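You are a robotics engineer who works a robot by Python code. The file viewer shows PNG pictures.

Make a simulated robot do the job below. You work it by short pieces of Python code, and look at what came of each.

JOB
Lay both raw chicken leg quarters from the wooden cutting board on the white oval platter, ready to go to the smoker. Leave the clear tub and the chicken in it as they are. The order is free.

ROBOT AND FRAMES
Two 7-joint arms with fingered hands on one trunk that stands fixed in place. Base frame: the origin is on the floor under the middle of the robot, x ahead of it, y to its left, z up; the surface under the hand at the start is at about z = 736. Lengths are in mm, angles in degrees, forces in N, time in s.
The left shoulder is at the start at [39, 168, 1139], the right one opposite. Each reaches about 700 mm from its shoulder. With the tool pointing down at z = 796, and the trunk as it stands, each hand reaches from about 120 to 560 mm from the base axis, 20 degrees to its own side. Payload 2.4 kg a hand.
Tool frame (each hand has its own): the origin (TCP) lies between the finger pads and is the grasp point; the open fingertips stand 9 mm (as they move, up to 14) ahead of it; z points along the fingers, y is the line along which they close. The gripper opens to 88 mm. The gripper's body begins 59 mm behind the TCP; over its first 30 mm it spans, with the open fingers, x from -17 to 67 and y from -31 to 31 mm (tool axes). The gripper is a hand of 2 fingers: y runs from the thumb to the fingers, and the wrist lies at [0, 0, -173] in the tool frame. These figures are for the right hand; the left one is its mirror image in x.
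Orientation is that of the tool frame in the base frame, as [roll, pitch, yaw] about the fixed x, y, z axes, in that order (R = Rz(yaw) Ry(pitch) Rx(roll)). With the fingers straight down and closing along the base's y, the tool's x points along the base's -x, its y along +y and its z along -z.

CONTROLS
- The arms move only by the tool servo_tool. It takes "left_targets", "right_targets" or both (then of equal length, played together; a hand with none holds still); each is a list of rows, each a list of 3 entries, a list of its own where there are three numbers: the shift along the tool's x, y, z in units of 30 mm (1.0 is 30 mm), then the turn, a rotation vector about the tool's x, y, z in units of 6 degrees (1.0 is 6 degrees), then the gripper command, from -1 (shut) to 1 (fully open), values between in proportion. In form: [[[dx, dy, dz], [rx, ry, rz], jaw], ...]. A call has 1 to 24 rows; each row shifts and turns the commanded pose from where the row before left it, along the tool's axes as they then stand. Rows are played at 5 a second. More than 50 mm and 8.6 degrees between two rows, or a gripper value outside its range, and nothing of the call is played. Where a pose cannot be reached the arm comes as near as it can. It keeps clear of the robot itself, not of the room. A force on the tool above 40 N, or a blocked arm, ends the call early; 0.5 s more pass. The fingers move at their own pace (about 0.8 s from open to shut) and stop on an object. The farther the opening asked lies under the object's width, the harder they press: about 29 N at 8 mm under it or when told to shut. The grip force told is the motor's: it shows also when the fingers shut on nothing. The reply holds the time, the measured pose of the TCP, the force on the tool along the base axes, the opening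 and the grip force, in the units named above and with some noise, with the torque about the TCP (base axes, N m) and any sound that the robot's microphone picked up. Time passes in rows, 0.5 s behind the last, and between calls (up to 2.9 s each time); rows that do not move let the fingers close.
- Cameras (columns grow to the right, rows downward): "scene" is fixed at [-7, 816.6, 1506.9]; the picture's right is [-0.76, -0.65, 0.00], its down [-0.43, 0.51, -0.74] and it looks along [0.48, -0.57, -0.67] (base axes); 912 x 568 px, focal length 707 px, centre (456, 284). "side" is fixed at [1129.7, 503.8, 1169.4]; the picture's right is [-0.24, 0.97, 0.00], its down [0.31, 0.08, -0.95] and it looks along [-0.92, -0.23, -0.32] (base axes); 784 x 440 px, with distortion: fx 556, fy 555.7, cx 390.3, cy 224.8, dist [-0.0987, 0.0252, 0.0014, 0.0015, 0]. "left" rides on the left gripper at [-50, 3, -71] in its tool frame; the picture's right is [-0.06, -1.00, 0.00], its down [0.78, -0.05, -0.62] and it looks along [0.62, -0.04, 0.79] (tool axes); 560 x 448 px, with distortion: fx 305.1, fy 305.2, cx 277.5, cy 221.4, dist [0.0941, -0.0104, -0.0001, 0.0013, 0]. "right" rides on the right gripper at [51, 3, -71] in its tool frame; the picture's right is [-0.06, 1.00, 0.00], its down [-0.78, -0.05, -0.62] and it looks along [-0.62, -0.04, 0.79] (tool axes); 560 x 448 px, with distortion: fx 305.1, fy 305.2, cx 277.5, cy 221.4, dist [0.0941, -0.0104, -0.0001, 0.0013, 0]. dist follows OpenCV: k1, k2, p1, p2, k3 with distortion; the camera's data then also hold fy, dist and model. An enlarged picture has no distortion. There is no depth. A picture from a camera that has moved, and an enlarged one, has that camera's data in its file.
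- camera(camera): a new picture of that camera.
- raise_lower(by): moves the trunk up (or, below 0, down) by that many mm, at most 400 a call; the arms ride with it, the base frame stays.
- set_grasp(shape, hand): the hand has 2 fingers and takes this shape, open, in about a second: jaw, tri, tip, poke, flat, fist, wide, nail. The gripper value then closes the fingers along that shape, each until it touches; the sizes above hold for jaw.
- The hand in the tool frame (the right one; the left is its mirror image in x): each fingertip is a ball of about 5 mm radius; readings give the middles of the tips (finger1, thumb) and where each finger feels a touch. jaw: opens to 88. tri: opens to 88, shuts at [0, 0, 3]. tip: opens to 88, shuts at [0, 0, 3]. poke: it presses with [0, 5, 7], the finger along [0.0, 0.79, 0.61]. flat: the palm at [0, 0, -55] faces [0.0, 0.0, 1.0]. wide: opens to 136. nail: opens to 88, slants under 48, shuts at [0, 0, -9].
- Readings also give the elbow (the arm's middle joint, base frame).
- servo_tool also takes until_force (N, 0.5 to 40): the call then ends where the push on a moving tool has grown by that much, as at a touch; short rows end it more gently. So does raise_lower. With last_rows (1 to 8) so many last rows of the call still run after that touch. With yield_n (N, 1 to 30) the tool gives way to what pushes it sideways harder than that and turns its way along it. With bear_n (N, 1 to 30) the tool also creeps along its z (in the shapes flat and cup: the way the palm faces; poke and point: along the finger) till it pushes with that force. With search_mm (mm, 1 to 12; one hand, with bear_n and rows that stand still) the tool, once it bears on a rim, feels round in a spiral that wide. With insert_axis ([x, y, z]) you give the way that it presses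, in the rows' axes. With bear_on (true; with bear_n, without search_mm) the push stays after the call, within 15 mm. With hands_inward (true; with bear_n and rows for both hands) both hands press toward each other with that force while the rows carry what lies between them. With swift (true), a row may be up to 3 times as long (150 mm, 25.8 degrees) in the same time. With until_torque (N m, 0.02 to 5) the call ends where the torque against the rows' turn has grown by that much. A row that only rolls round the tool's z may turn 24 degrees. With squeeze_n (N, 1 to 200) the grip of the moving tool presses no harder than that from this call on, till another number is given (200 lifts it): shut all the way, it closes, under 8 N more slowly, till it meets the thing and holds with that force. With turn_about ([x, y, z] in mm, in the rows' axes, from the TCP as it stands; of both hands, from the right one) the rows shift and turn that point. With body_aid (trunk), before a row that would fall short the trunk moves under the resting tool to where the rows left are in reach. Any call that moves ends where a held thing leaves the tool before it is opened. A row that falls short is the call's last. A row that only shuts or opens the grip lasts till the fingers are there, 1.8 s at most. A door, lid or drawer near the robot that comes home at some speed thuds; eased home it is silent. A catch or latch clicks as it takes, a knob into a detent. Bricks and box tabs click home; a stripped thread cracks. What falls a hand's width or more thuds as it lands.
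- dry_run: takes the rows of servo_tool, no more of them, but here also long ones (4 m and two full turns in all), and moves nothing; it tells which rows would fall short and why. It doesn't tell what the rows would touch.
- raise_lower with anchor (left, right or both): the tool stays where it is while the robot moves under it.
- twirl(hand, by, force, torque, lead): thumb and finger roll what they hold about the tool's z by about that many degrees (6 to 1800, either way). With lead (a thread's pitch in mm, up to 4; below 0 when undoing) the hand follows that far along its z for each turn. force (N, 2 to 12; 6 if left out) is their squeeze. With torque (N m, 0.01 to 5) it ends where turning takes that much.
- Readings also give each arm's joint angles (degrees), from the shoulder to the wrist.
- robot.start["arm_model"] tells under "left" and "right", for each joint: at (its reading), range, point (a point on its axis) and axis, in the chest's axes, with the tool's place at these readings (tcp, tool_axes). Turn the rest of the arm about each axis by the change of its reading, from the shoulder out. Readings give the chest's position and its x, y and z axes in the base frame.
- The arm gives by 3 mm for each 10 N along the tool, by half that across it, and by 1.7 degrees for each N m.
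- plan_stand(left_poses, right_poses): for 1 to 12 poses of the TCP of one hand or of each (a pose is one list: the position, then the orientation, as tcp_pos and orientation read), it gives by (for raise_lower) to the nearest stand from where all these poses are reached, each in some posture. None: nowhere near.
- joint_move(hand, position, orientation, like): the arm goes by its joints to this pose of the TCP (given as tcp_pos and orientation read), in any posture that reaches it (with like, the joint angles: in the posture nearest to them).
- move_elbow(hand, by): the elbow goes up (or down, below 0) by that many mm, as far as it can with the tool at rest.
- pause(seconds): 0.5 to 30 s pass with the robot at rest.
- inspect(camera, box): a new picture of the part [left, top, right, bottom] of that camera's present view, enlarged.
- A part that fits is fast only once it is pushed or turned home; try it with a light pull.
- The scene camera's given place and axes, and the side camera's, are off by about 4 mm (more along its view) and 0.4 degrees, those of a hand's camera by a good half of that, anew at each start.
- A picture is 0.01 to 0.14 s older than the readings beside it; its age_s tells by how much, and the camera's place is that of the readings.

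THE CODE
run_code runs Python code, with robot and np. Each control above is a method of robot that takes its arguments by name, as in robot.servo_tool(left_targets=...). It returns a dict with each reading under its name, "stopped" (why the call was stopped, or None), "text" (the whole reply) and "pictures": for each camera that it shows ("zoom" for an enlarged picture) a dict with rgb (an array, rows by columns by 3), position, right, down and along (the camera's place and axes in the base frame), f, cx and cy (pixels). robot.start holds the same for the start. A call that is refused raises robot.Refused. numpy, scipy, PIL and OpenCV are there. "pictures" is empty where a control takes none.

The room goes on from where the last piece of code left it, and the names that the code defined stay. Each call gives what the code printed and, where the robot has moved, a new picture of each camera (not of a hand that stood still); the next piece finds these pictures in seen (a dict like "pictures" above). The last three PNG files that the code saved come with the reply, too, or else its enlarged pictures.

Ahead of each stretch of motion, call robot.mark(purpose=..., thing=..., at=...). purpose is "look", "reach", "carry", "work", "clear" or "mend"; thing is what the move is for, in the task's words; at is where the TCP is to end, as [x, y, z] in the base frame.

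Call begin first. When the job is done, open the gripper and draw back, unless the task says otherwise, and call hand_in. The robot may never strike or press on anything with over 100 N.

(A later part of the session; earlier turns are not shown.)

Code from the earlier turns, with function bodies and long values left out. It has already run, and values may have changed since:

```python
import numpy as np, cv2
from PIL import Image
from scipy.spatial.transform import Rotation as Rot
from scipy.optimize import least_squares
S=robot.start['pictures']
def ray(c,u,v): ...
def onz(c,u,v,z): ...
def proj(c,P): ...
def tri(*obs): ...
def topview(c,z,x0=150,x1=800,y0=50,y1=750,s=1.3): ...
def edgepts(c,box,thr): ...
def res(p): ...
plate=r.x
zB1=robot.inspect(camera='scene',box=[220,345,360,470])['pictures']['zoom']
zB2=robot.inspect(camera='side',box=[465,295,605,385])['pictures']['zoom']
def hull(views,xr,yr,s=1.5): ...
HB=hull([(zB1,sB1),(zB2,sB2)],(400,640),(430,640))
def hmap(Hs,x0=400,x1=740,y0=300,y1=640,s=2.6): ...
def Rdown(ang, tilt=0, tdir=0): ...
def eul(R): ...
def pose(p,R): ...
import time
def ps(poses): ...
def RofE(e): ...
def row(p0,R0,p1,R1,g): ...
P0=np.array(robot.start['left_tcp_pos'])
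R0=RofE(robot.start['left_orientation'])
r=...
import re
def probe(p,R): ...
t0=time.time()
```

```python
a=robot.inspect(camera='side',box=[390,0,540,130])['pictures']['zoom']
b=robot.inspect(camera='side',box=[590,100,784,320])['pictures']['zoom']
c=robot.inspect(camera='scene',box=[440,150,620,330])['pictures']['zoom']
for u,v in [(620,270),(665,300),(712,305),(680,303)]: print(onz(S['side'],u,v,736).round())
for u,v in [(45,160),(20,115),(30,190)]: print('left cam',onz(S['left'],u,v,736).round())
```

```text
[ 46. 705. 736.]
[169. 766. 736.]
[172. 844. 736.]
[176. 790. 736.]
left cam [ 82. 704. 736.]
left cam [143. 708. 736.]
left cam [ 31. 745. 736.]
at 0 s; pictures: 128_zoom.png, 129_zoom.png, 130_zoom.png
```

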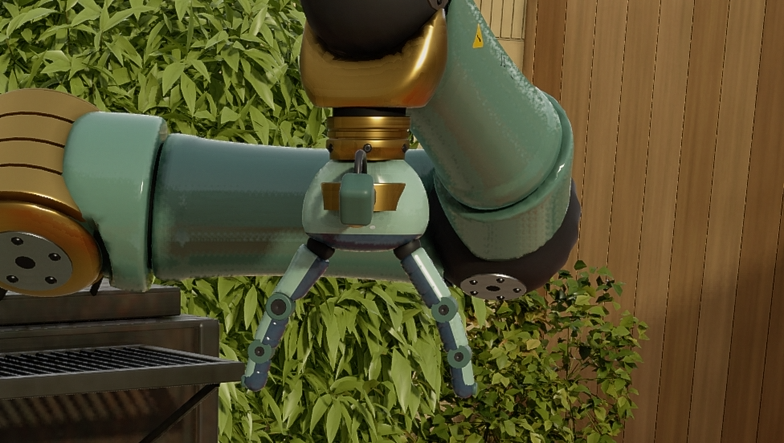

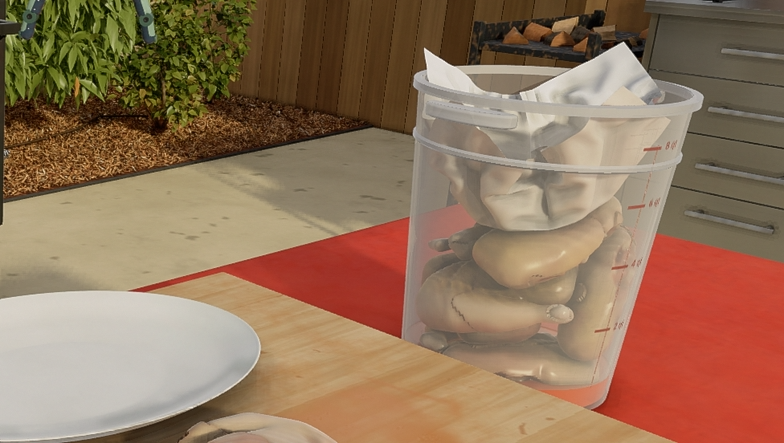

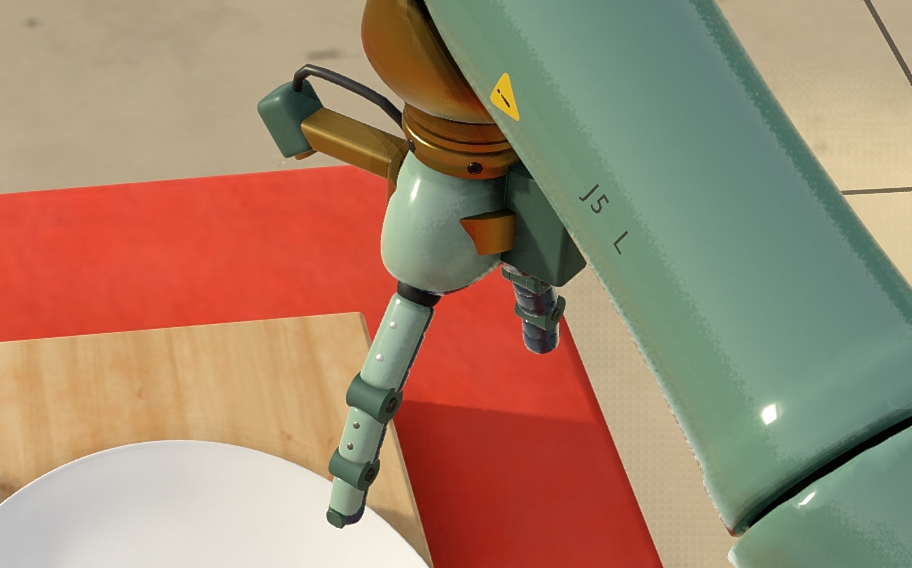

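```python
AM=robot.start['arm_model']['left']
q0=np.array(AM['at']);PT=np.array(AM['point']);AX=np.array(AM['axis']);AX/=np.linalg.norm(AX,axis=1)[:,None];RG=np.array(AM['range'])
TA=np.array(AM['tool_axes']).T
def fk(q,cp,cR):
    R=np.eye(3);t=np.zeros(3);pts=[]
    for i in range(7):
        pts.append(R@PT[i]+t)
        Ri=Rot.from_rotvec(AX[i]*np.radians(q[i]-q0[i])).as_matrix()
        t=t+R@(PT[i]-Ri@PT[i]);R=R@Ri
    p=R@np.array(AM['tcp'])+t
    return cp+cR@p,cR@R@TA,[cp+cR@x for x in pts]
cp0=np.array(robot.start['chest position']);cR0=np.array(robot.start['chest axes']).T
p,R,pts=fk(q0,cp0,cR0);print(p,R.round(3),pts[3],pts[5],pts[1])
def chest(by):
    x=23.2-0.2*by;return np.array([x,2.2,1139+by]),Rot.from_euler('y',np.arcsin(x/290)).as_matrix()
def ik(p,R,cp,cR,qi,elb=None,w=0.002):
    def f(q):
        pp,RR,pts=fk(q,cp,cR)
        o=list(pp-p)+list(Rot.from_matrix(RR.T@R).as_rotvec(degrees=True)*3)+list(w*(q-qi))
        if elb is not None: o.append(0.1*(pts[3][2]-elb))
        return o
    r=least_squares(f,np.clip(qi,RG[:,0]+.1,RG[:,1]-.1),bounds=(RG[:,0],RG[:,1]))
    pp,RR,pts=fk(r.x,cp,cR)
    return r.x.round(1),round(float(np.linalg.norm(r.fun[:6])),1),pts[3].round(),round(float(np.linalg.norm(pts[5]-pts[1])))
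def Rg(az,t,rho):
    # closing axis along az; fingers lean by t toward az-90 (about the closing axis), and by rho toward az
    return Rdown(az)@Rot.from_euler('y',-t,degrees=True).as_matrix()@Rot.from_euler('x',-rho,degrees=True).as_matrix()
print(Rg(90,30,10).round(2))
for by in (-150,-200,-250):
    cp,cR=chest(by)
    for nm,p,R in (('B',[501,539,812],Rg(62,28,12)),('B+70',[490,530,882],Rg(62,28,12)),('putB',[315,445,825],Rg(90,20,8)),('A',[590,448,815],Rg(90,45,0)),('putA',[380,380,825],Rg(90,45,0))):
        print(by,nm,ik(np.array(p,float),R,cp,cR,np.array([95,45,-80,40,90,-70,0.]),elb=cp[2]+40))
for a_,b_ in [((295,733),(440,645)),((357,785),(463,580)),((315,690),(395,640)),((445,768),(430,555)),((500,815),(355,555)),((245,930),(625,690)),((300,895),(590,610)),((575,790),(295,530))]:
    print(a_,tri((zB1,a_[0],a_[1]-568),(zB2,b_[0],b_[1]-443)))
```

```text
[ 256.82536  390.45288 1064.1974 ] [[-1.    -0.     0.002]
 [-0.     1.     0.001]
 [-0.002  0.001 -1.   ]] [  36.5236   439.57844 1126.71138] [ 256.55323  390.2662  1237.27289] [  39.88651  167.99756 1137.86563]
[[-0.87 -0.09  0.49]
 [ 0.    0.98  0.17]
 [-0.5   0.15 -0.85]]
-150 B (array([ 118.5,   59.6, -147. ,   37.2,  152.1,  -51.5,   21.8]), 0.3, array([ 219.,  394., 1011.]), 510)
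-150 B+70 (array([ 128.1,   68. , -126.8,   47.5,  120. ,  -62.5,   37.3]), 0.0, array([ 185.,  410., 1029.]), 498)
-150 putB (array([ 72.7, 111.1, -70.6, 118.3,  83.2, -61.4, 103.9]), 0.0, array([   9.,  430., 1029.]), 314)
-150 A (array([ 119.7,   52.6, -147. ,   53.6,  150. ,  -23.7,   59.2]), 0.0, array([ 244.,  374., 1023.]), 489)
-150 putA (array([ 64.7, 108.3, -71.5, 125.9,  61.9, -30.6, 128.3]), 0.0, array([  26.,  433., 1029.]), 286)
-200 B (array([ 129.9,   64.8, -138.2,   42.8,  133. ,  -58.3,   30.6]), 0.0, array([206., 405., 979.]), 504)
-200 B+70 (array([ 126.7,   69.7, -104. ,   47.1,  103.9,  -75.2,   41. ]), 0.0, array([191., 412., 979.]), 499)
-200 putB (array([ 80.5, 113.4, -64.3, 118.7,  89.2, -72. , 100.4]), 0.0, array([  5., 426., 979.]), 313)
-200 A (array([ 125.5,   60.4, -131.2,   59.7,  119.5,  -33.8,   77.7]), 0.0, array([226., 393., 979.]), 479)
-200 putA (array([ 76.9, 112.2, -68.8, 128.2,  76.7, -40.1, 117.4]), 0.0, array([ 13., 428., 979.]), 277)
-250 B (array([ 130.4,   68.6, -114.2,   43.9,  111.8,  -70.6,   37. ]), 0.0, array([204., 411., 929.]), 503)
-250 B+70 (array([119.7,  66.5, -70.7,  42.4,  83.6, -90.2,  40.5]), 0.0, array([214., 406., 929.]), 505)
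-250 putB (array([ 85.4, 113.6, -55.3, 116.9,  94.3, -82.8,  98.1]), 0.0, array([ 12., 425., 929.]), 319)
-250 A (array([ 127.6,   64.7, -115.3,   62.4,  104.9,  -46. ,   83.8]), 0.0, array([221., 402., 929.]), 473)
-250 putA (array([ 84.1, 114.1, -61. , 128.1,  87.7, -50. , 111.6]), 0.0, array([ 11., 425., 929.]), 278)
(295, 733) (array([540.6, 545. , 842.4]), [2.6, 2.6])
(357, 785) (array([511.2, 549. , 845.7]), [0.6, 0.6])
(315, 690) (array([546.2, 533.8, 845.5]), [2.1, 2.1])
(445, 768) (array([497.5, 536.2, 846.4]), [4.6, 4.6])
(500, 815) (array([483.4, 524.7, 834.2]), [2.2, 2.2])
(245, 930) (array([513.8, 589.4, 822. ]), [0.2, 0.2])
(300, 895) (array([501. , 579.3, 836.5]), [1.0, 1.0])
(575, 790) (array([473.9, 507.9, 835.1]), [1.1, 1.1])
at 0 s; pictures: none, as the robot has not moved
```

```python
RB=Rg(60,24,10)
pre=np.array([445,495,1125.])
for elb in (1140,1180,1220):
    q,e,el,d=ik(pre,RB,cp0,cR0,np.array([110,70,-90,60,100,-70,40.]),elb=elb);print(q,e,el,d)
    for s in np.linspace(0,1,7):
        p,R,pts=fk(q0+(q-q0)*s,cp0,cR0);print('   ',p.round(),R[:,2].round(2),pts[3].round())
cp,cR=chest(-200)
for t,rho in ((24,10),(20,12),(28,8),(28,12)):
    print(t,rho,ik(np.array([501,539,812.]),Rg(60,t,rho),cp,cR,np.array([110,70,-90,60,100,-70,40.]),elb=970))
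```

```text
[  85.8   57.8  -22.6   51.7   54.7 -106.6   41.4] 0.0 [ 195.  391. 1140.] 492
    [ 257.  390. 1064.] [ 0.  0. -1.] [  37.  440. 1127.]
    [ 274.  436. 1065.] [ 0.14 -0.06 -0.99] [  37.  438. 1103.]
    [ 297.  470. 1056.] [ 0.25 -0.11 -0.96] [  54.  433. 1080.]
    [ 330.  490. 1046.] [ 0.33 -0.16 -0.93] [  85.  426. 1067.]
    [ 372.  495. 1049.] [ 0.38 -0.17 -0.91] [ 126.  417. 1071.]
    [ 415.  494. 1074.] [ 0.41 -0.14 -0.9 ] [ 166.  405. 1095.]
    [ 445.  495. 1125.] [ 0.43 -0.05 -0.9 ] [ 195.  391. 1140.]
[111.1  67.6 -78.3  51.7  88.  -91.3  46.6] 0.0 [ 161.  408. 1180.] 492
    [ 257.  390. 1064.] [ 0.  0. -1.] [  37.  440. 1127.]
    [ 283.  411. 1050.] [ 0.08 -0.15 -0.99] [  45.  438. 1106.]
    [ 318.  423. 1035.] [ 0.16 -0.26 -0.95] [  66.  434. 1091.]
    [ 360.  427. 1028.] [ 0.22 -0.32 -0.92] [  97.  429. 1089.]
    [ 403.  434. 1038.] [ 0.28 -0.3  -0.91] [ 130.  422. 1104.]
    [ 435.  453. 1069.] [ 0.35 -0.22 -0.91] [ 154.  415. 1136.]
    [ 445.  495. 1125.] [ 0.43 -0.05 -0.9 ] [ 161.  408. 1180.]
[ 139.    64.8 -129.    51.7  112.9  -79.1   44.4] 0.0 [ 148.  404. 1220.] 492
    [ 257.  390. 1064.] [ 0.  0. -1.] [  37.  440. 1127.]
    [ 285.  392. 1033.] [ 0.04 -0.24 -0.97] [  49.  437. 1101.]
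    [ 328.  379. 1007.] [ 0.07 -0.41 -0.91] [  78.  432. 1085.]
    [377. 363. 997.] [ 0.1  -0.49 -0.87] [ 117.  424. 1089.]
    [ 423.  365. 1009.] [ 0.15 -0.45 -0.88] [ 151.  415. 1118.]
    [ 453.  406. 1050.] [ 0.27 -0.3  -0.91] [ 165.  408. 1166.]
    [ 445.  495. 1125.] [ 0.43 -0.05 -0.9 ] [ 148.  404. 1220.]
24 10 (array([ 121.6,   60.7, -127.7,   32.2,  129.9,  -67.3,   26.1]), 0.0, array([228., 393., 970.]), 515)
20 12 (array([ 120.9,   61.5, -121.7,   35.7,  118.6,  -67.8,   31.3]), 0.0, array([226., 394., 970.]), 512)
28 8 (array([ 122.4,   58.5, -140.2,   27.5,  148. ,  -67.4,   19. ]), 0.0, array([234., 389., 970.]), 518)
28 12 (array([ 124.4,   65.8, -126.9,   40.8,  127.3,  -61.6,   29.1]), 0.0, array([207., 406., 970.]), 507)
at 0 s; pictures: none, as the robot has not moved
```

```python
def show(r,h='left'):
    print('stopped:',r['stopped'])
    for k in ('tcp_pos','orientation','force','ft_torque','finger_gap','grasp_force','fingertips','joint angles','elbow'): print(' ',k,r.get(h+'_'+k))
    for k in r:
        if k not in ('pictures','text','stopped') and not k.startswith('right_') and k[5:] not in ('tcp_pos','orientation','force','ft_torque','finger_gap','grasp_force','fingertips','joint angles','elbow'): print(' ',k,r[k])
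RB=Rg(60,24,11)
robot.mark(purpose='reach',thing='near chicken leg quarter on the cutting board',at=[445,495,925])
r=robot.set_grasp(shape='wide',hand='left');print(r['left_finger_gap'],r['left_fingertips'])
r=robot.joint_move(hand='left',position=[445,495,1125],orientation=[float(v) for v in eul(RB)],like=[111,67.6,-78,52,88,-91,46.6]);show(r)
if r['stopped'] is None and np.linalg.norm(np.array(r['left_tcp_pos'])-[445,495,1125])<15:
    r=robot.raise_lower(by=-200);print(r['text'])
last=r
```

```text
135.0 [[0.7, 72.0, -13.0], [0.5, -72.3, -13.9]]
stopped: None
  tcp_pos [444.9, 495.5, 1125.3]
  orientation [169.1, 23.9, 149.8]
  force [-0.6, -0.8, 0.0]
  ft_torque [-0.01, 0.0, 0.02]
  finger_gap 135.6
  grasp_force 0.1
  fingertips [[-0.5, 72.8, -14.0], [0.5, -72.3, -13.9]]
  joint angles [107.8, 69.0, -72.8, 55.4, 85.3, -92.3, 48.4]
  elbow [154.8, 410.6, 1177.4]
  time_s 6.2
  left_shape wide
  trunk travel left (down, up) [-369.0, 481.0]
  chest position [24.0, 1.7, 1141.0]
  chest axes [[0.9968, -0.0001, -0.0804], [0.0, 1.0, -0.0019], [0.0804, 0.0019, 0.9968]]
time_s: 9.7
left_tcp_pos: [445.0, 494.5, 924.6]
left_orientation: [169.3, 23.9, 149.9]
left_force: [0.7, 0.2, -1.1]
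left_ft_torque: [0.01, 0.02, 0.0]
left_finger_gap: 135.6
left_grasp_force: 0.2
left_shape: wide
left_fingertips: [[-0.5, 72.8, -14.0], [0.5, -72.3, -13.9]]
left_joint angles: [87.0, 69.1, -26.3, 66.2, 69.1, -106.1, 49.3]
left_elbow: [182.9, 416.4, 934.1]
right_tcp_pos: [356.2, 34.1, 923.7]
right_orientation: [-179.8, -0.1, 180.0]
right_force: [1.0, 0.4, 0.3]
right_ft_torque: [-0.03, 0.02, -0.02]
right_finger_gap: 88.1
right_grasp_force: 0.1
right_shape: jaw
right_fingertips: [[-0.4, 48.9, 3.9], [-0.1, -50.0, 3.1]]
right_joint angles: [110.3, 10.3, -64.1, 99.0, 103.1, -115.4, 3.4]
right_elbow: [337.3, -192.9, 989.0]
trunk travel left (down, up): [-169.0, 681.0]
chest position: [57.2, 2.0, 938.8]
chest axes: [[0.9765, -0.0004, -0.2154], [0.0, 1.0, -0.0019], [0.2154, 0.0018, 0.9765]]
at 10 s; pictures: scene, right, left, side
```

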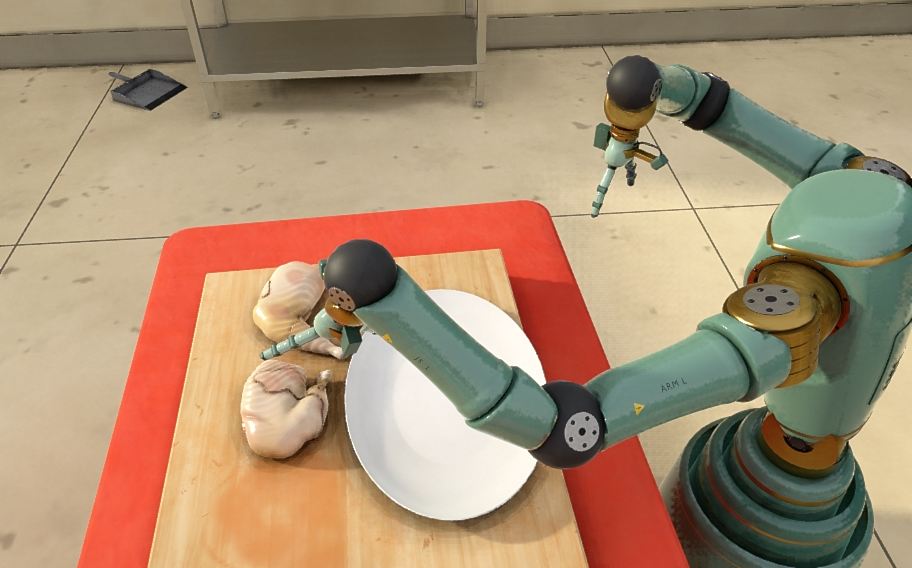

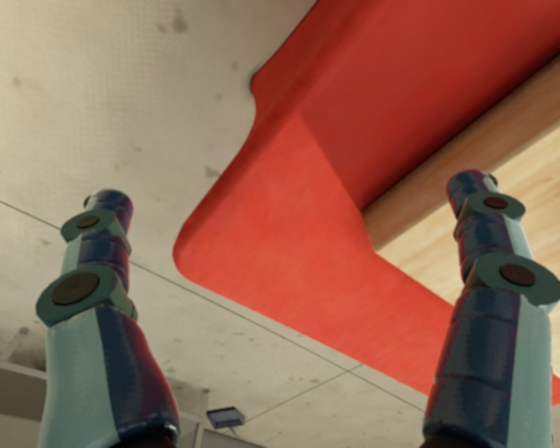

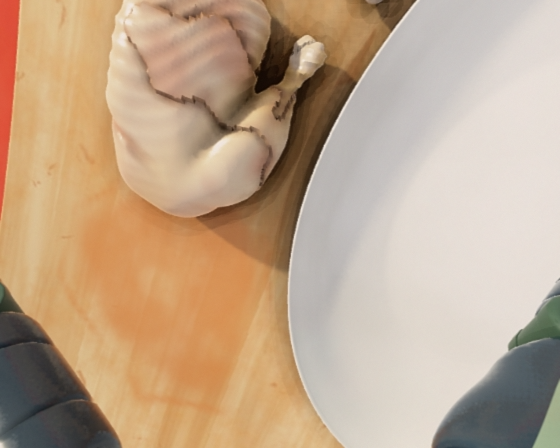

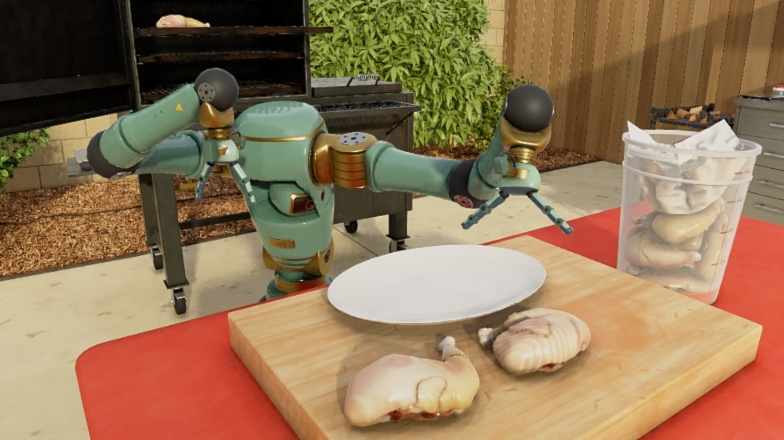

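```python
L1=seen['left'];print({a:b for a,b in L1.items() if a!='rgb'})
zl=robot.inspect(camera='left',box=[70,0,400,250])['pictures']['zoom']
zs=robot.inspect(camera='side',box=[440,130,600,250])['pictures']['zoom']
Image.fromarray(zl['rgb']).resize((1120,896),Image.LANCZOS).save('a.png');print(zl['rgb'].shape)
Image.fromarray(zs['rgb']).save('b.png')
Image.fromarray(topview(L1,818,400,620,420,640,4)).save('t1.png')
```

```text
{'position': array([ 453.7,  477.1, 1009.7]), 'right': array([-0.3769, -0.9148, -0.145 ]), 'down': array([-0.9121,  0.3395,  0.2297]), 'along': array([-0.1609,  0.2188, -0.9624]), 'f': 305.1, 'cx': 277.5, 'cy': 221.4, 'fy': 305.2, 'dist': array([ 0.0941, -0.0104, -0.0001,  0.0013,  0.    ]), 'model': 'radial', 'age_s': 0.03}
(445, 560, 3)
at 10 s; pictures: a.png, b.png, t1.png
```

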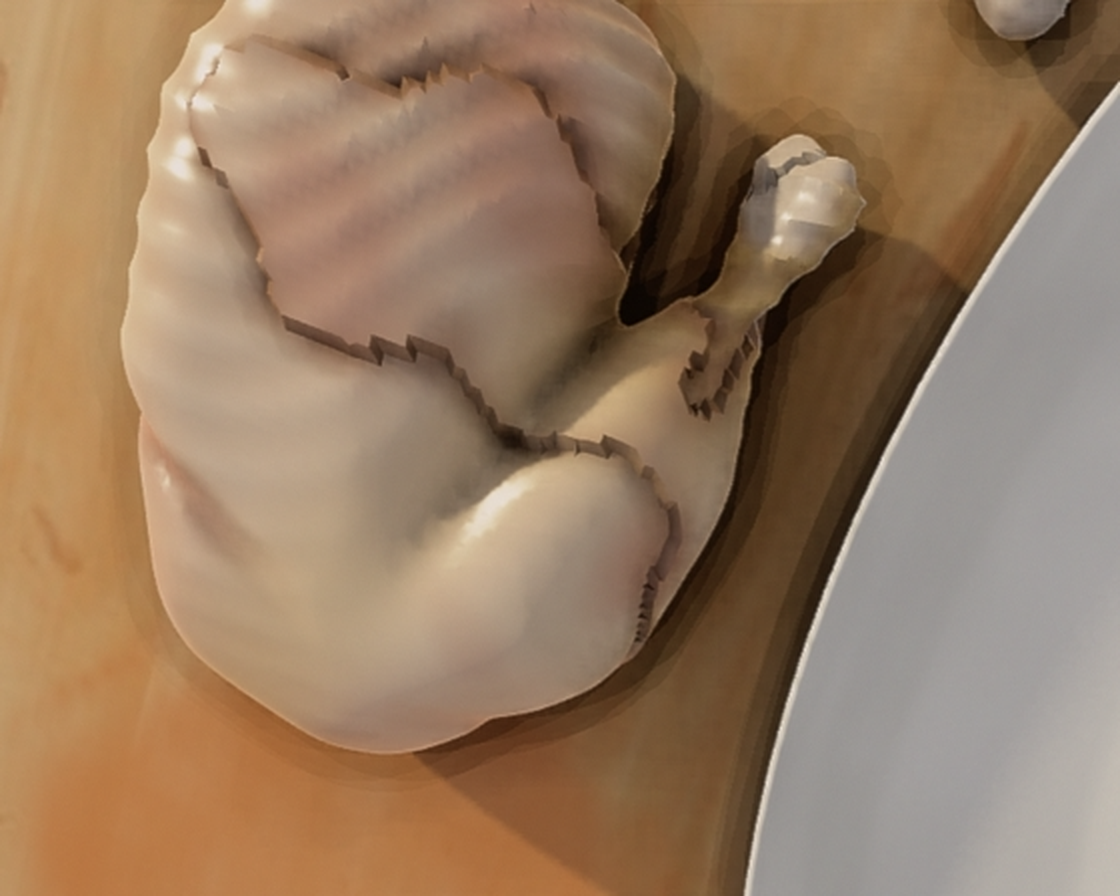

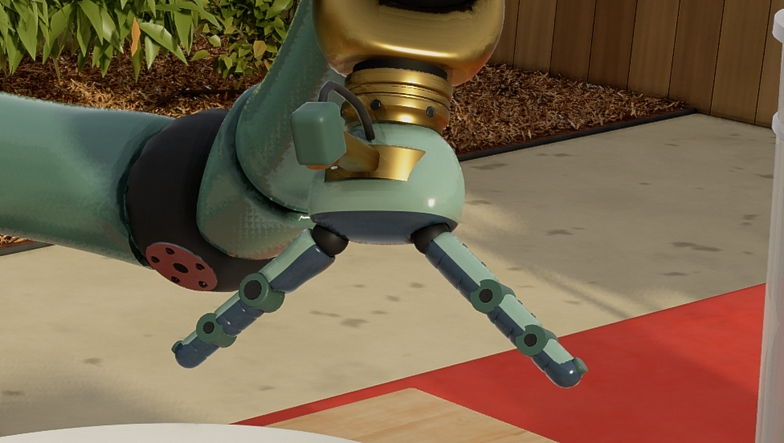

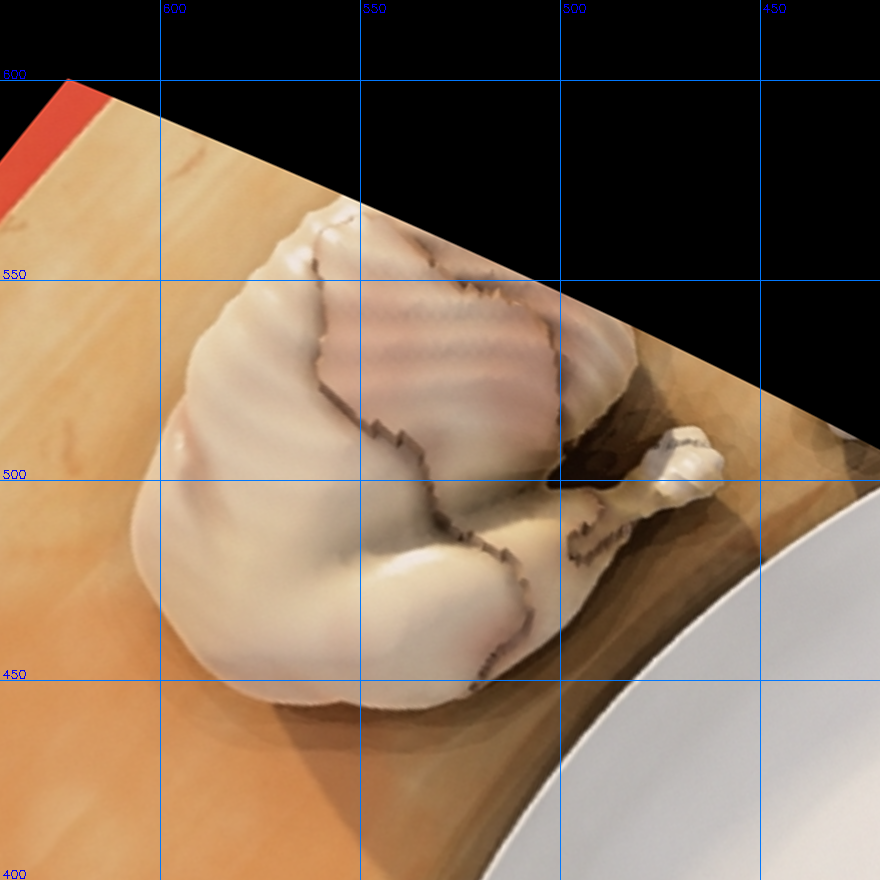

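```python
sB3=[(u/2,v/2) for u,v in [(228,0),(190,35),(165,85),(148,160),(130,270),(122,345),(138,415),(142,500),(155,590),(190,655),(260,705),(330,745),(400,753),(450,742),(490,720),(560,705),(625,665),(665,610),(720,525),(742,440),(760,350),(765,315),(800,275),(850,232),(865,203),(852,162),(800,135),(760,160),(740,220),(720,280),(695,298),(630,325),(620,310),(632,255),(660,180),(675,90),(655,35),(615,0)]]
def inmask(c,p,G,outside=True):
    m=np.zeros(c['rgb'].shape[:2],np.uint8);cv2.fillPoly(m,[np.array(p).round().astype(np.int32)],1)
    uv=proj(c,G).round().astype(int);i=(uv[:,0]>=0)&(uv[:,0]<m.shape[1])&(uv[:,1]>=0)&(uv[:,1]<m.shape[0])
    o=np.full(len(G),outside);o[i]=m[uv[i,1],uv[i,0]]>0;return o
HB2=HB[inmask(zl,sB3,HB)&(HB[:,2]<848)]
print(HB2.mean(0),len(HB2)*1.5**3/1000)
Image.fromarray(hmap([HB2],400,620,420,640,4)).save('h.png')
print('knuckle',tri((zB1,615,712-568),(zB2,150,640-443),(zl,803/2,195/2)))
print('flap',tri((zB1,357,785-568),(zB2,463,580-443),(zl,285/2,320/2)))
print('groove',tri((zB1,500,815-568),(zl,515/2,440/2)))
print('drum seam',tri((zB1,565,790-568),(zl,610/2,442/2)))
for u,v in [(1000,255),(950,325),(900,420),(850,530),(810,640)]:
    P=onz(zl,u/2,v/2,827);d=P[:2]-plate[:2];th=plate[4]
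    a=d@[np.cos(th),np.sin(th)];b=d@[-np.sin(th),np.cos(th)];print(P.round(),np.hypot(a/plate[2],b/plate[3]).round(3))
C=np.array([502,540.])
for az in (40,50,60,70):
    y=np.array([np.cos(np.radians(az)),np.sin(np.radians(az))]);n=np.array([-y[1],y[0]])
    for off in (-10,0,10):
        sl=HB2[np.abs((HB2[:,:2]-C)@n-off)<3]
        print(az,off,[(z,int(((s[:,:2]-C)@y).min()),int(((s[:,:2]-C)@y).max())) for z in (805,815,825,835) for s in [sl[np.abs(sl[:,2]-z)<1.1]]])
```

```text
[503.89652497 539.20534615 819.71176528] 485.024625
knuckle (array([503.9, 470.7, 813.1]), [2.2, 1.7, 3.2])
flap (array([512.5, 548.5, 845.7]), [1.3, 0.8, 1.1])
groove (array([485.8, 525.6, 830.9]), [0.1, 0.1])
drum seam (array([478.4, 510. , 832.6]), [0.8, 0.8])
[481. 444. 827.] 0.979
[475. 454. 827.] 0.984
[464. 466. 827.] 0.979
[451. 480. 827.] 0.974
[437. 492. 827.] 0.968
40 -10 [(805, -51, 45), (815, -52, 53), (825, -52, 51), (835, -44, 47)]
40 0 [(805, -51, 43), (815, -53, 49), (825, -54, 49), (835, -43, 47)]
40 10 [(805, -50, 38), (815, -53, 47), (825, -56, 47), (835, -42, 45)]
50 -10 [(805, -52, 43), (815, -53, 49), (825, -52, 49), (835, -43, 46)]
50 0 [(805, -52, 40), (815, -53, 48), (825, -53, 48), (835, -45, 46)]
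50 10 [(805, -49, 38), (815, -52, 47), (825, -53, 48), (835, -42, 46)]
60 -10 [(805, -54, 39), (815, -54, 47), (825, -51, 47), (835, -32, 45)]
60 0 [(805, -53, 39), (815, -53, 47), (825, -52, 49), (835, -44, 47)]
60 10 [(805, -52, 41), (815, -52, 47), (825, -52, 49), (835, -44, 45)]
70 -10 [(805, -57, 39), (815, -61, 47), (825, -51, 48), (835, -36, 45)]
70 0 [(805, -55, 41), (815, -55, 48), (825, -51, 51), (835, -41, 46)]
70 10 [(805, -52, 43), (815, -52, 52), (825, -51, 52), (835, -43, 46)]
at 10 s; pictures: h.png
```

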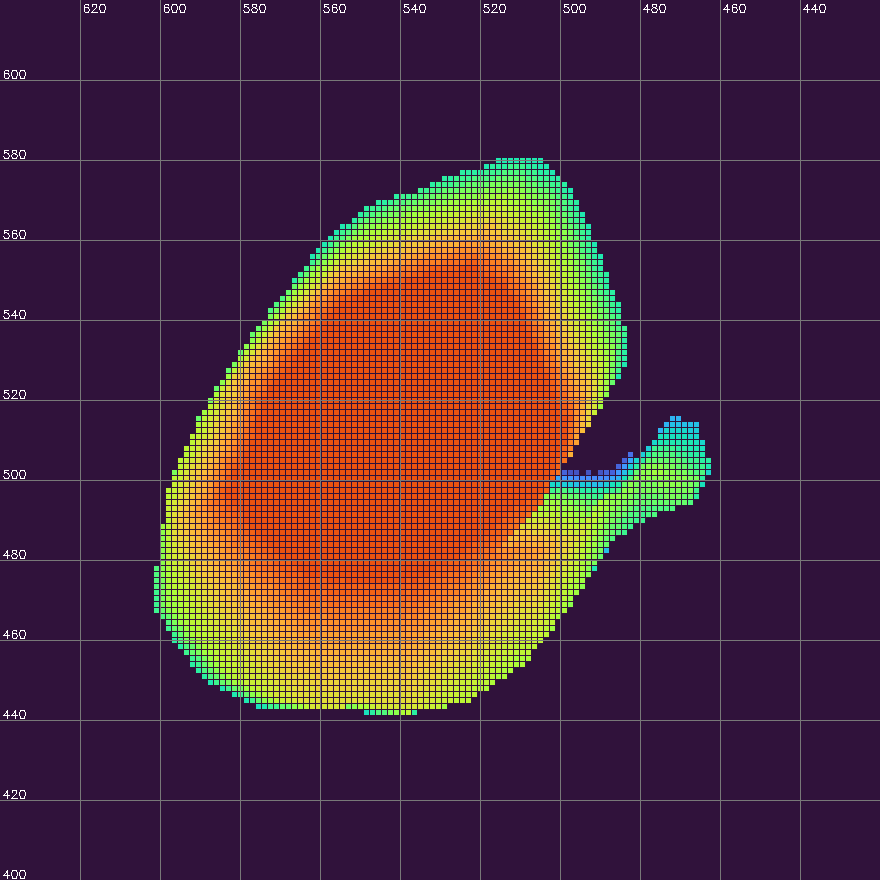

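```python
def state(r):
    return np.array(r['left_tcp_pos']),RofE(r['left_orientation']),np.array(r['left_joint angles']),np.array(r['chest position']),np.array(r['chest axes']).T
p,R,q,cp,cR=state(last);pp,RR,pts=fk(q,cp,cR);print(pp-p,Rot.from_matrix(RR.T@R).as_rotvec(degrees=True),pts[3])
G=np.array([503.5,536,816.])
for az,t,rho in ((55,20,13),(55,20,14),(57,22,12),(57,22,13),(58,25,12),(52,15,16)):
    R1=Rg(az,t,rho);w=G-173*R1[:,2]
    print(az,t,rho,np.linalg.norm(w-pts[1]).round(1),ik(G,R1,cp,cR,q,elb=950), robot.dry_run(left_targets=[row(p,R,G,R1,0.75)])['text'][:260])
```

```text
[-3.12992181 -1.64819324  3.16245796] [ 0.2028319   0.12289203 -0.01984805] [184.19817572 416.06758239 930.62917871]
55 20 13 517.5 (array([106.4,  59.2, -83.9,  28.6,  95.1, -76.4,  25.6]), 0.0, array([235., 386., 950.]), 518) every row is in reach
left fingertips at the last pose, as now bent (base frame): [[534.0, 599.0, 845.0], [462.0, 476.0, 814.0]]
55 20 14 514.6 (array([107.1,  61.1, -86.5,  32.5,  96.2, -74.6,  27.8]), 0.0, array([228., 391., 950.]), 515) every row is in reach
left fingertips at the last pose, as now bent (base frame): [[533.0, 598.0, 846.0], [462.0, 475.0, 813.0]]
57 22 12 517.4 (array([106.7,  59.8, -85.4,  28.7,  98. , -75.6,  26.9]), 0.0, array([233., 388., 950.]), 517) every row is in reach
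left fingertips at the last pose, as now bent (base frame): [[532.0, 600.0, 844.0], [464.0, 474.0, 815.0]]
57 22 13 514.6 (array([107.4,  61.6, -87.8,  32.6,  98.7, -73.8,  29.1]), 0.0, array([226., 393., 950.]), 515) every row is in reach
left fingertips at the last pose, as now bent (base frame): [[531.0, 600.0, 845.0], [464.0, 474.0, 814.0]]
58 25 12 514.6 (array([107.9,  62.5, -90.2,  32.5, 103.6, -72.4,  28.7]), 0.0, array([222., 395., 950.]), 515) every row is in reach
left fingertips at the last pose, as now bent (base frame): [[529.0, 602.0, 843.0], [465.0, 474.0, 815.0]]
52 15 16 513.5 (array([106.7,  60.3, -84.8,  33.9,  90. , -76. ,  27.1]), 0.0, array([231., 389., 950.]), 513) every row is in reach
left fingertips at the last pose, as now bent (base frame): [[537.0, 595.0, 850.0], [460.0, 478.0, 810.0]]
at 10 s; pictures: scene, side
```

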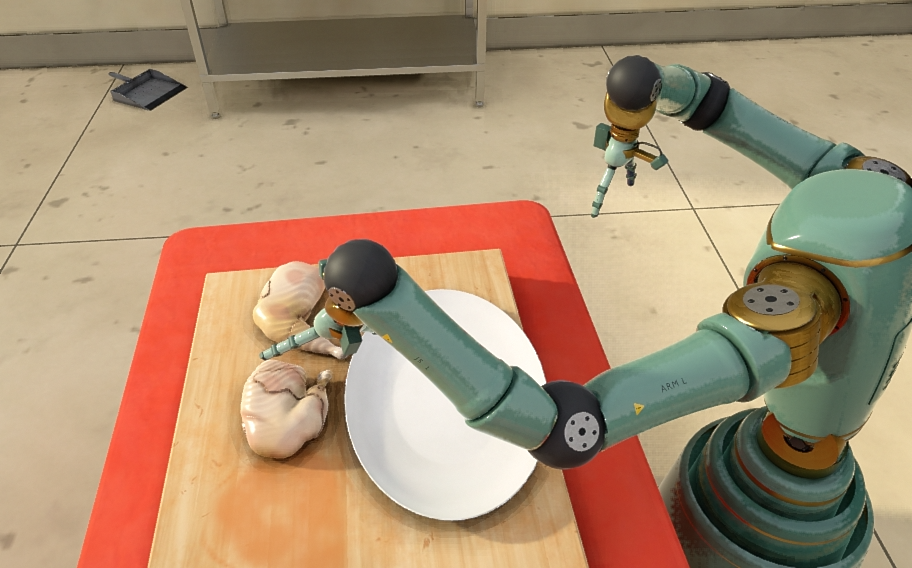

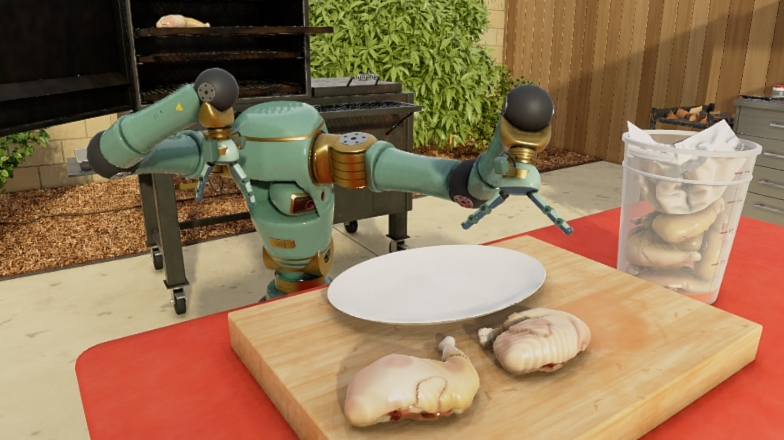

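```python
from scipy.spatial.transform import Slerp
from scipy.interpolate import PchipInterpolator
def path(p0,R0_,g0,wps,n,ease=True):
    # wps: list of (p,R,g); smooth curve through them in n rows
    Ps=np.array([p0]+[w[0] for w in wps],float);Rs=Rot.from_matrix([R0_]+[w[1] for w in wps]);gs=[g0]+[w[2] for w in wps]
    d=np.linalg.norm(np.diff(Ps,axis=0),axis=1)+2*np.degrees((Rs[:-1].inv()*Rs[1:]).magnitude())+1e-3
    s=np.r_[0,np.cumsum(d)]/d.sum();s[-1]=1
    u=np.linspace(0,1,n+1)
    if ease: u=0.4*u+0.6*(1-np.cos(np.pi*u))/2
    u=np.clip(u,0,1)
    P=PchipInterpolator(s,Ps)(u);Rm=Slerp(s,Rs)(u).as_matrix();g=np.interp(u,s,gs)
    return [row(P[i],Rm[i],P[i+1],Rm[i+1],g[i+1]) for i in range(n)]
cmd=[np.array([445,495,925.]),RB,1.0]
def go(wps,n,dry=False,ease=True,extra=0,**kw):
    global last,cmd
    rows=path(cmd[0],cmd[1],cmd[2],wps,n,ease)+[[[0,0,0],[0,0,0],float(wps[-1][2])]]*extra
    if dry: return robot.dry_run(left_targets=rows)['text']
    r=robot.servo_tool(left_targets=rows,**kw);last=r;show(r)
    if r['stopped'] is None: cmd=[np.array(wps[-1][0],float),wps[-1][1],wps[-1][2]]
    else: cmd=[np.array(r['left_tcp_pos']),RofE(r['left_orientation']),wps[-1][2]]
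    return r
W=[([485,522,895],Rg(57,22,14),0.8),([503.5,536,858],Rg(56,21,14.5),0.735)]
t=go(W,8,dry=True);print(t)
if t.startswith('every'):
    robot.mark(purpose='reach',thing='near chicken leg quarter on the cutting board',at=[503.5,536,816])
    go(W,8)
```

```text
every row is in reach
left fingertips at the last pose, as now bent (base frame): [[532.0, 598.0, 888.0], [463.0, 473.0, 853.0]]
stopped: None
  tcp_pos [504.1, 535.4, 856.7]
  orientation [165.9, 21.0, 146.0]
  force [-0.3, -0.7, 0.7]
  ft_torque [0.03, 0.03, 0.01]
  finger_gap 118.0
  grasp_force 0.0
  fingertips [[0.9, 63.4, -5.2], [0.5, -63.1, -5.3]]
  joint angles [96.5, 55.5, -33.5, 32.7, 55.3, -90.4, 26.8]
  elbow [240.4, 382.0, 941.2]
  time_s 11.8
  left_shape wide
  left joints allow a turn about the tool's z of [200.0, -150.0]
  trunk travel left (down, up) [-169.0, 681.0]
  chest position [57.5, 1.9, 938.8]
  chest axes [[0.9765, -0.0004, -0.2157], [0.0, 1.0, -0.0018], [0.2157, 0.0018, 0.9765]]
at 12 s; pictures: scene, left, side
```

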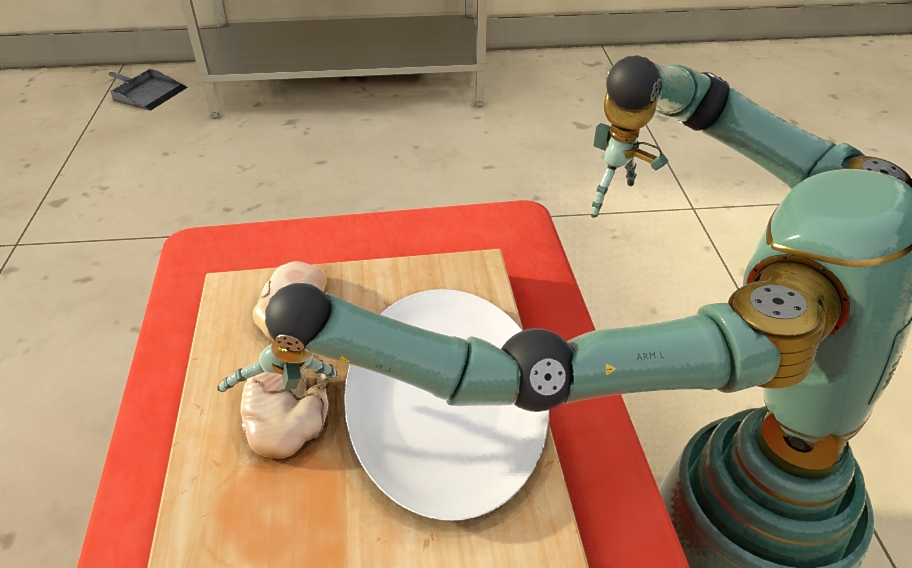

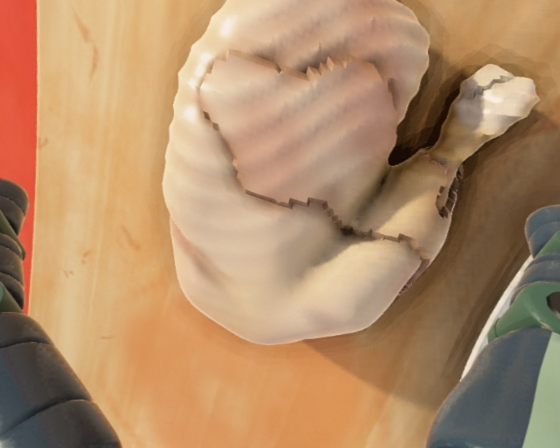

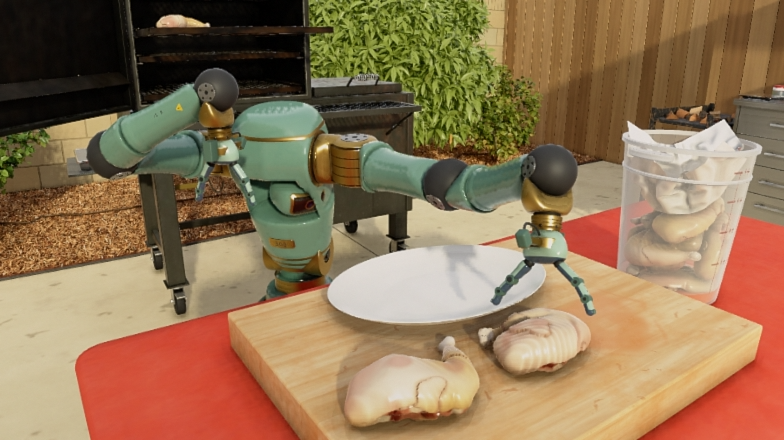

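```python
L2=seen['left']
zs=robot.inspect(camera='side',box=[465,230,625,390])['pictures']['zoom']
zc=robot.inspect(camera='scene',box=[200,320,380,470])['pictures']['zoom']
def draw(c,Ps,col=(0,255,0),im=None):
    im=np.ascontiguousarray(c['rgb']).copy() if im is None else im
    for P in Ps:
        u,v=proj(c,P)[0];dd=(np.array(P)-c['position'])@c['along'];cv2.circle(im,(int(u),int(v)),int(5.5*c['f']/dd),col,1)
    return im
p,R,q,cp,cR=state(last)
tips=[p+R@np.array(t) for t in last['left_fingertips']]
RG_=Rg(56,21,13);G=np.array([503.5,536,816.])
land=[G+RG_@np.array(t) for t in last['left_fingertips']];print(np.round(tips),np.round(land))
Image.fromarray(draw(zs,land,(255,0,0),draw(zs,tips))).save('a.png')
Image.fromarray(draw(zc,land,(255,0,0),draw(zc,tips))).save('b.png')
tv=topview(L2,818,400,620,420,640,4)
for P in land+[G]: cv2.circle(tv,(int((640-P[1])*4),int((620-P[0])*4)),22,(255,0,0),2)
Image.fromarray(tv).save('t1.png')
print('knuckle',tri((zl,803/2,195/2),(L2,498,90)),'flap',tri((zl,285/2,320/2),(L2,245,190)),'groove',tri((zl,515/2,440/2),(L2,347,232)))
for u,v in [(500,292),(480,335),(463,372)]:
    P=onz(L2,u,v,827);d=P[:2]-plate[:2];th=plate[4]
    a=d@[np.cos(th),np.sin(th)];b=d@[-np.sin(th),np.cos(th)];print(P.round(),np.hypot(a/plate[2],b/plate[3]).round(3))
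d=land[1][:2]-plate[:2];print(d@[np.cos(th),np.sin(th)],d@[-np.sin(th),np.cos(th)])
```

```text
[[531. 590. 876.]
 [472. 482. 847.]] [[531. 591. 834.]
 [471. 482. 807.]]
knuckle (array([505.5, 467. , 816.6]), [1.4, 1.4]) flap (array([512.8, 547. , 847.6]), [0.1, 0.1]) groove (array([484.9, 524.2, 836.1]), [0.1, 0.1])
[444. 487. 827.] 0.974
[430. 497. 827.] 0.963
[416. 507. 827.] 0.964
11.796613882529421 136.62903235071
at 12 s; pictures: a.png, b.png, t1.png
```

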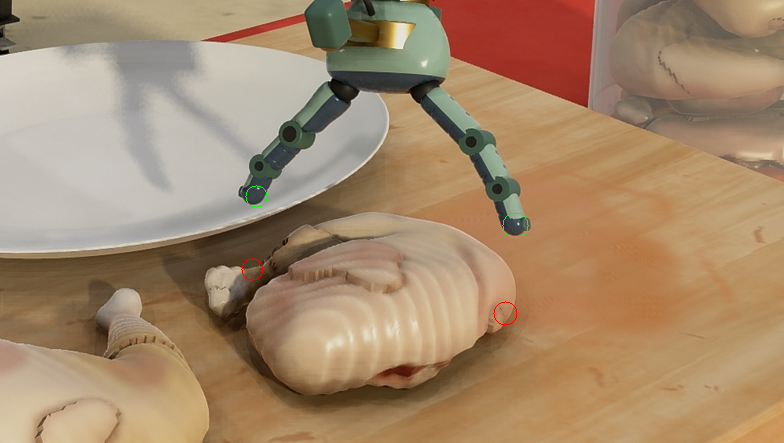

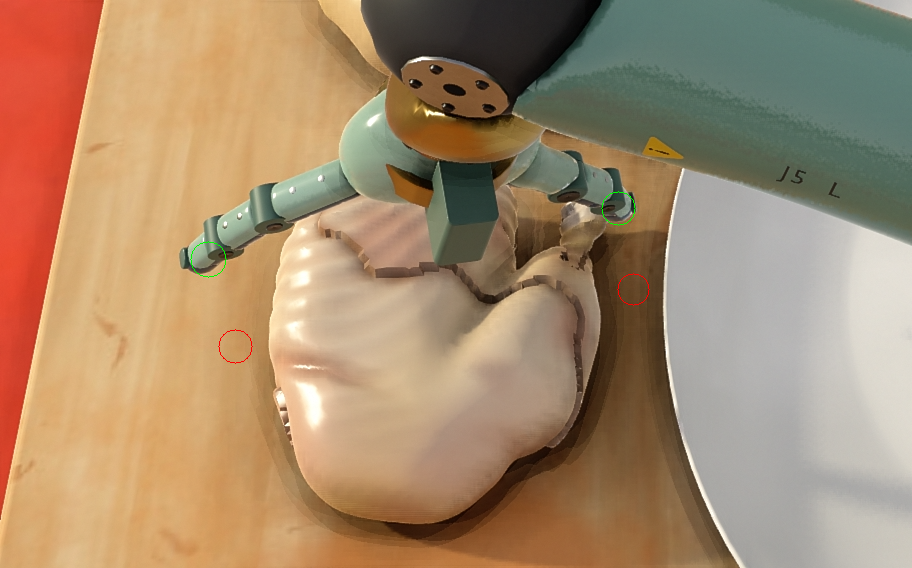

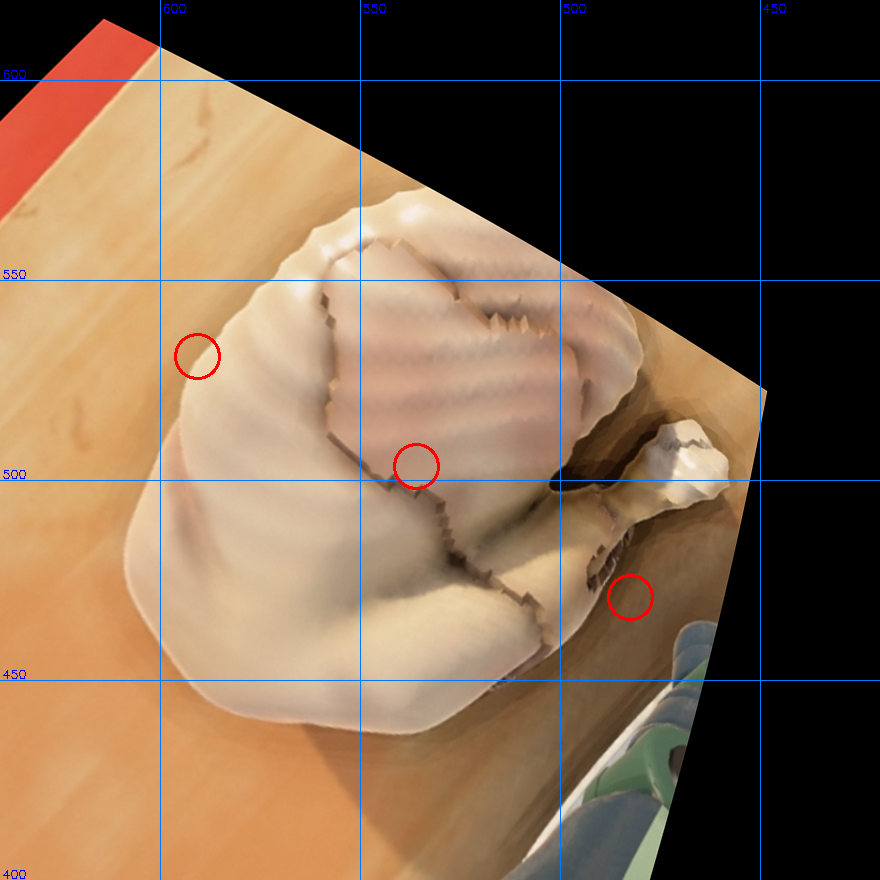

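```python
GB=np.array([503,536.5,817.]);RGB=Rg(53,19,14)
W=[(GB,RGB,0.735)]
t=go(W,6,dry=True);print(t)
if t.startswith('every'):
    robot.mark(purpose='reach',thing='near chicken leg quarter on the cutting board',at=list(map(float,GB)))
    go(W,6,until_force=6)
    zs=robot.inspect(camera='side',box=[465,260,625,390])['pictures']['zoom']
    zc=robot.inspect(camera='scene',box=[200,330,380,470])['pictures']['zoom']
```

```text
every row is in reach
left fingertips at the last pose, as now bent (base frame): [[533.0, 588.0, 837.0], [467.0, 484.0, 808.0]]
stopped: None
  tcp_pos [504.1, 538.1, 817.3]
  orientation [165.8, 18.9, 143.1]
  force [-1.0, -0.3, 0.8]
  ft_torque [-0.02, -0.01, 0.0]
  finger_gap 118.0
  grasp_force 0.1
  fingertips [[0.9, 63.4, -5.2], [0.2, -65.2, -7.4]]
  joint angles [89.9, 55.7, -32.2, 33.0, 57.2, -87.1, 23.2]
  elbow [237.9, 384.4, 920.9]
  time_s 13.8
  left_shape wide
  left joints allow a turn about the tool's z of [190.0, -150.0]
  trunk travel left (down, up) [-169.0, 681.0]
  chest position [57.5, 1.9, 938.8]
  chest axes [[0.9765, -0.0004, -0.2157], [0.0, 1.0, -0.0019], [0.2157, 0.0018, 0.9765]]
at 14 s; pictures: scene, left, side, 151_zoom.png, 152_zoom.png
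```

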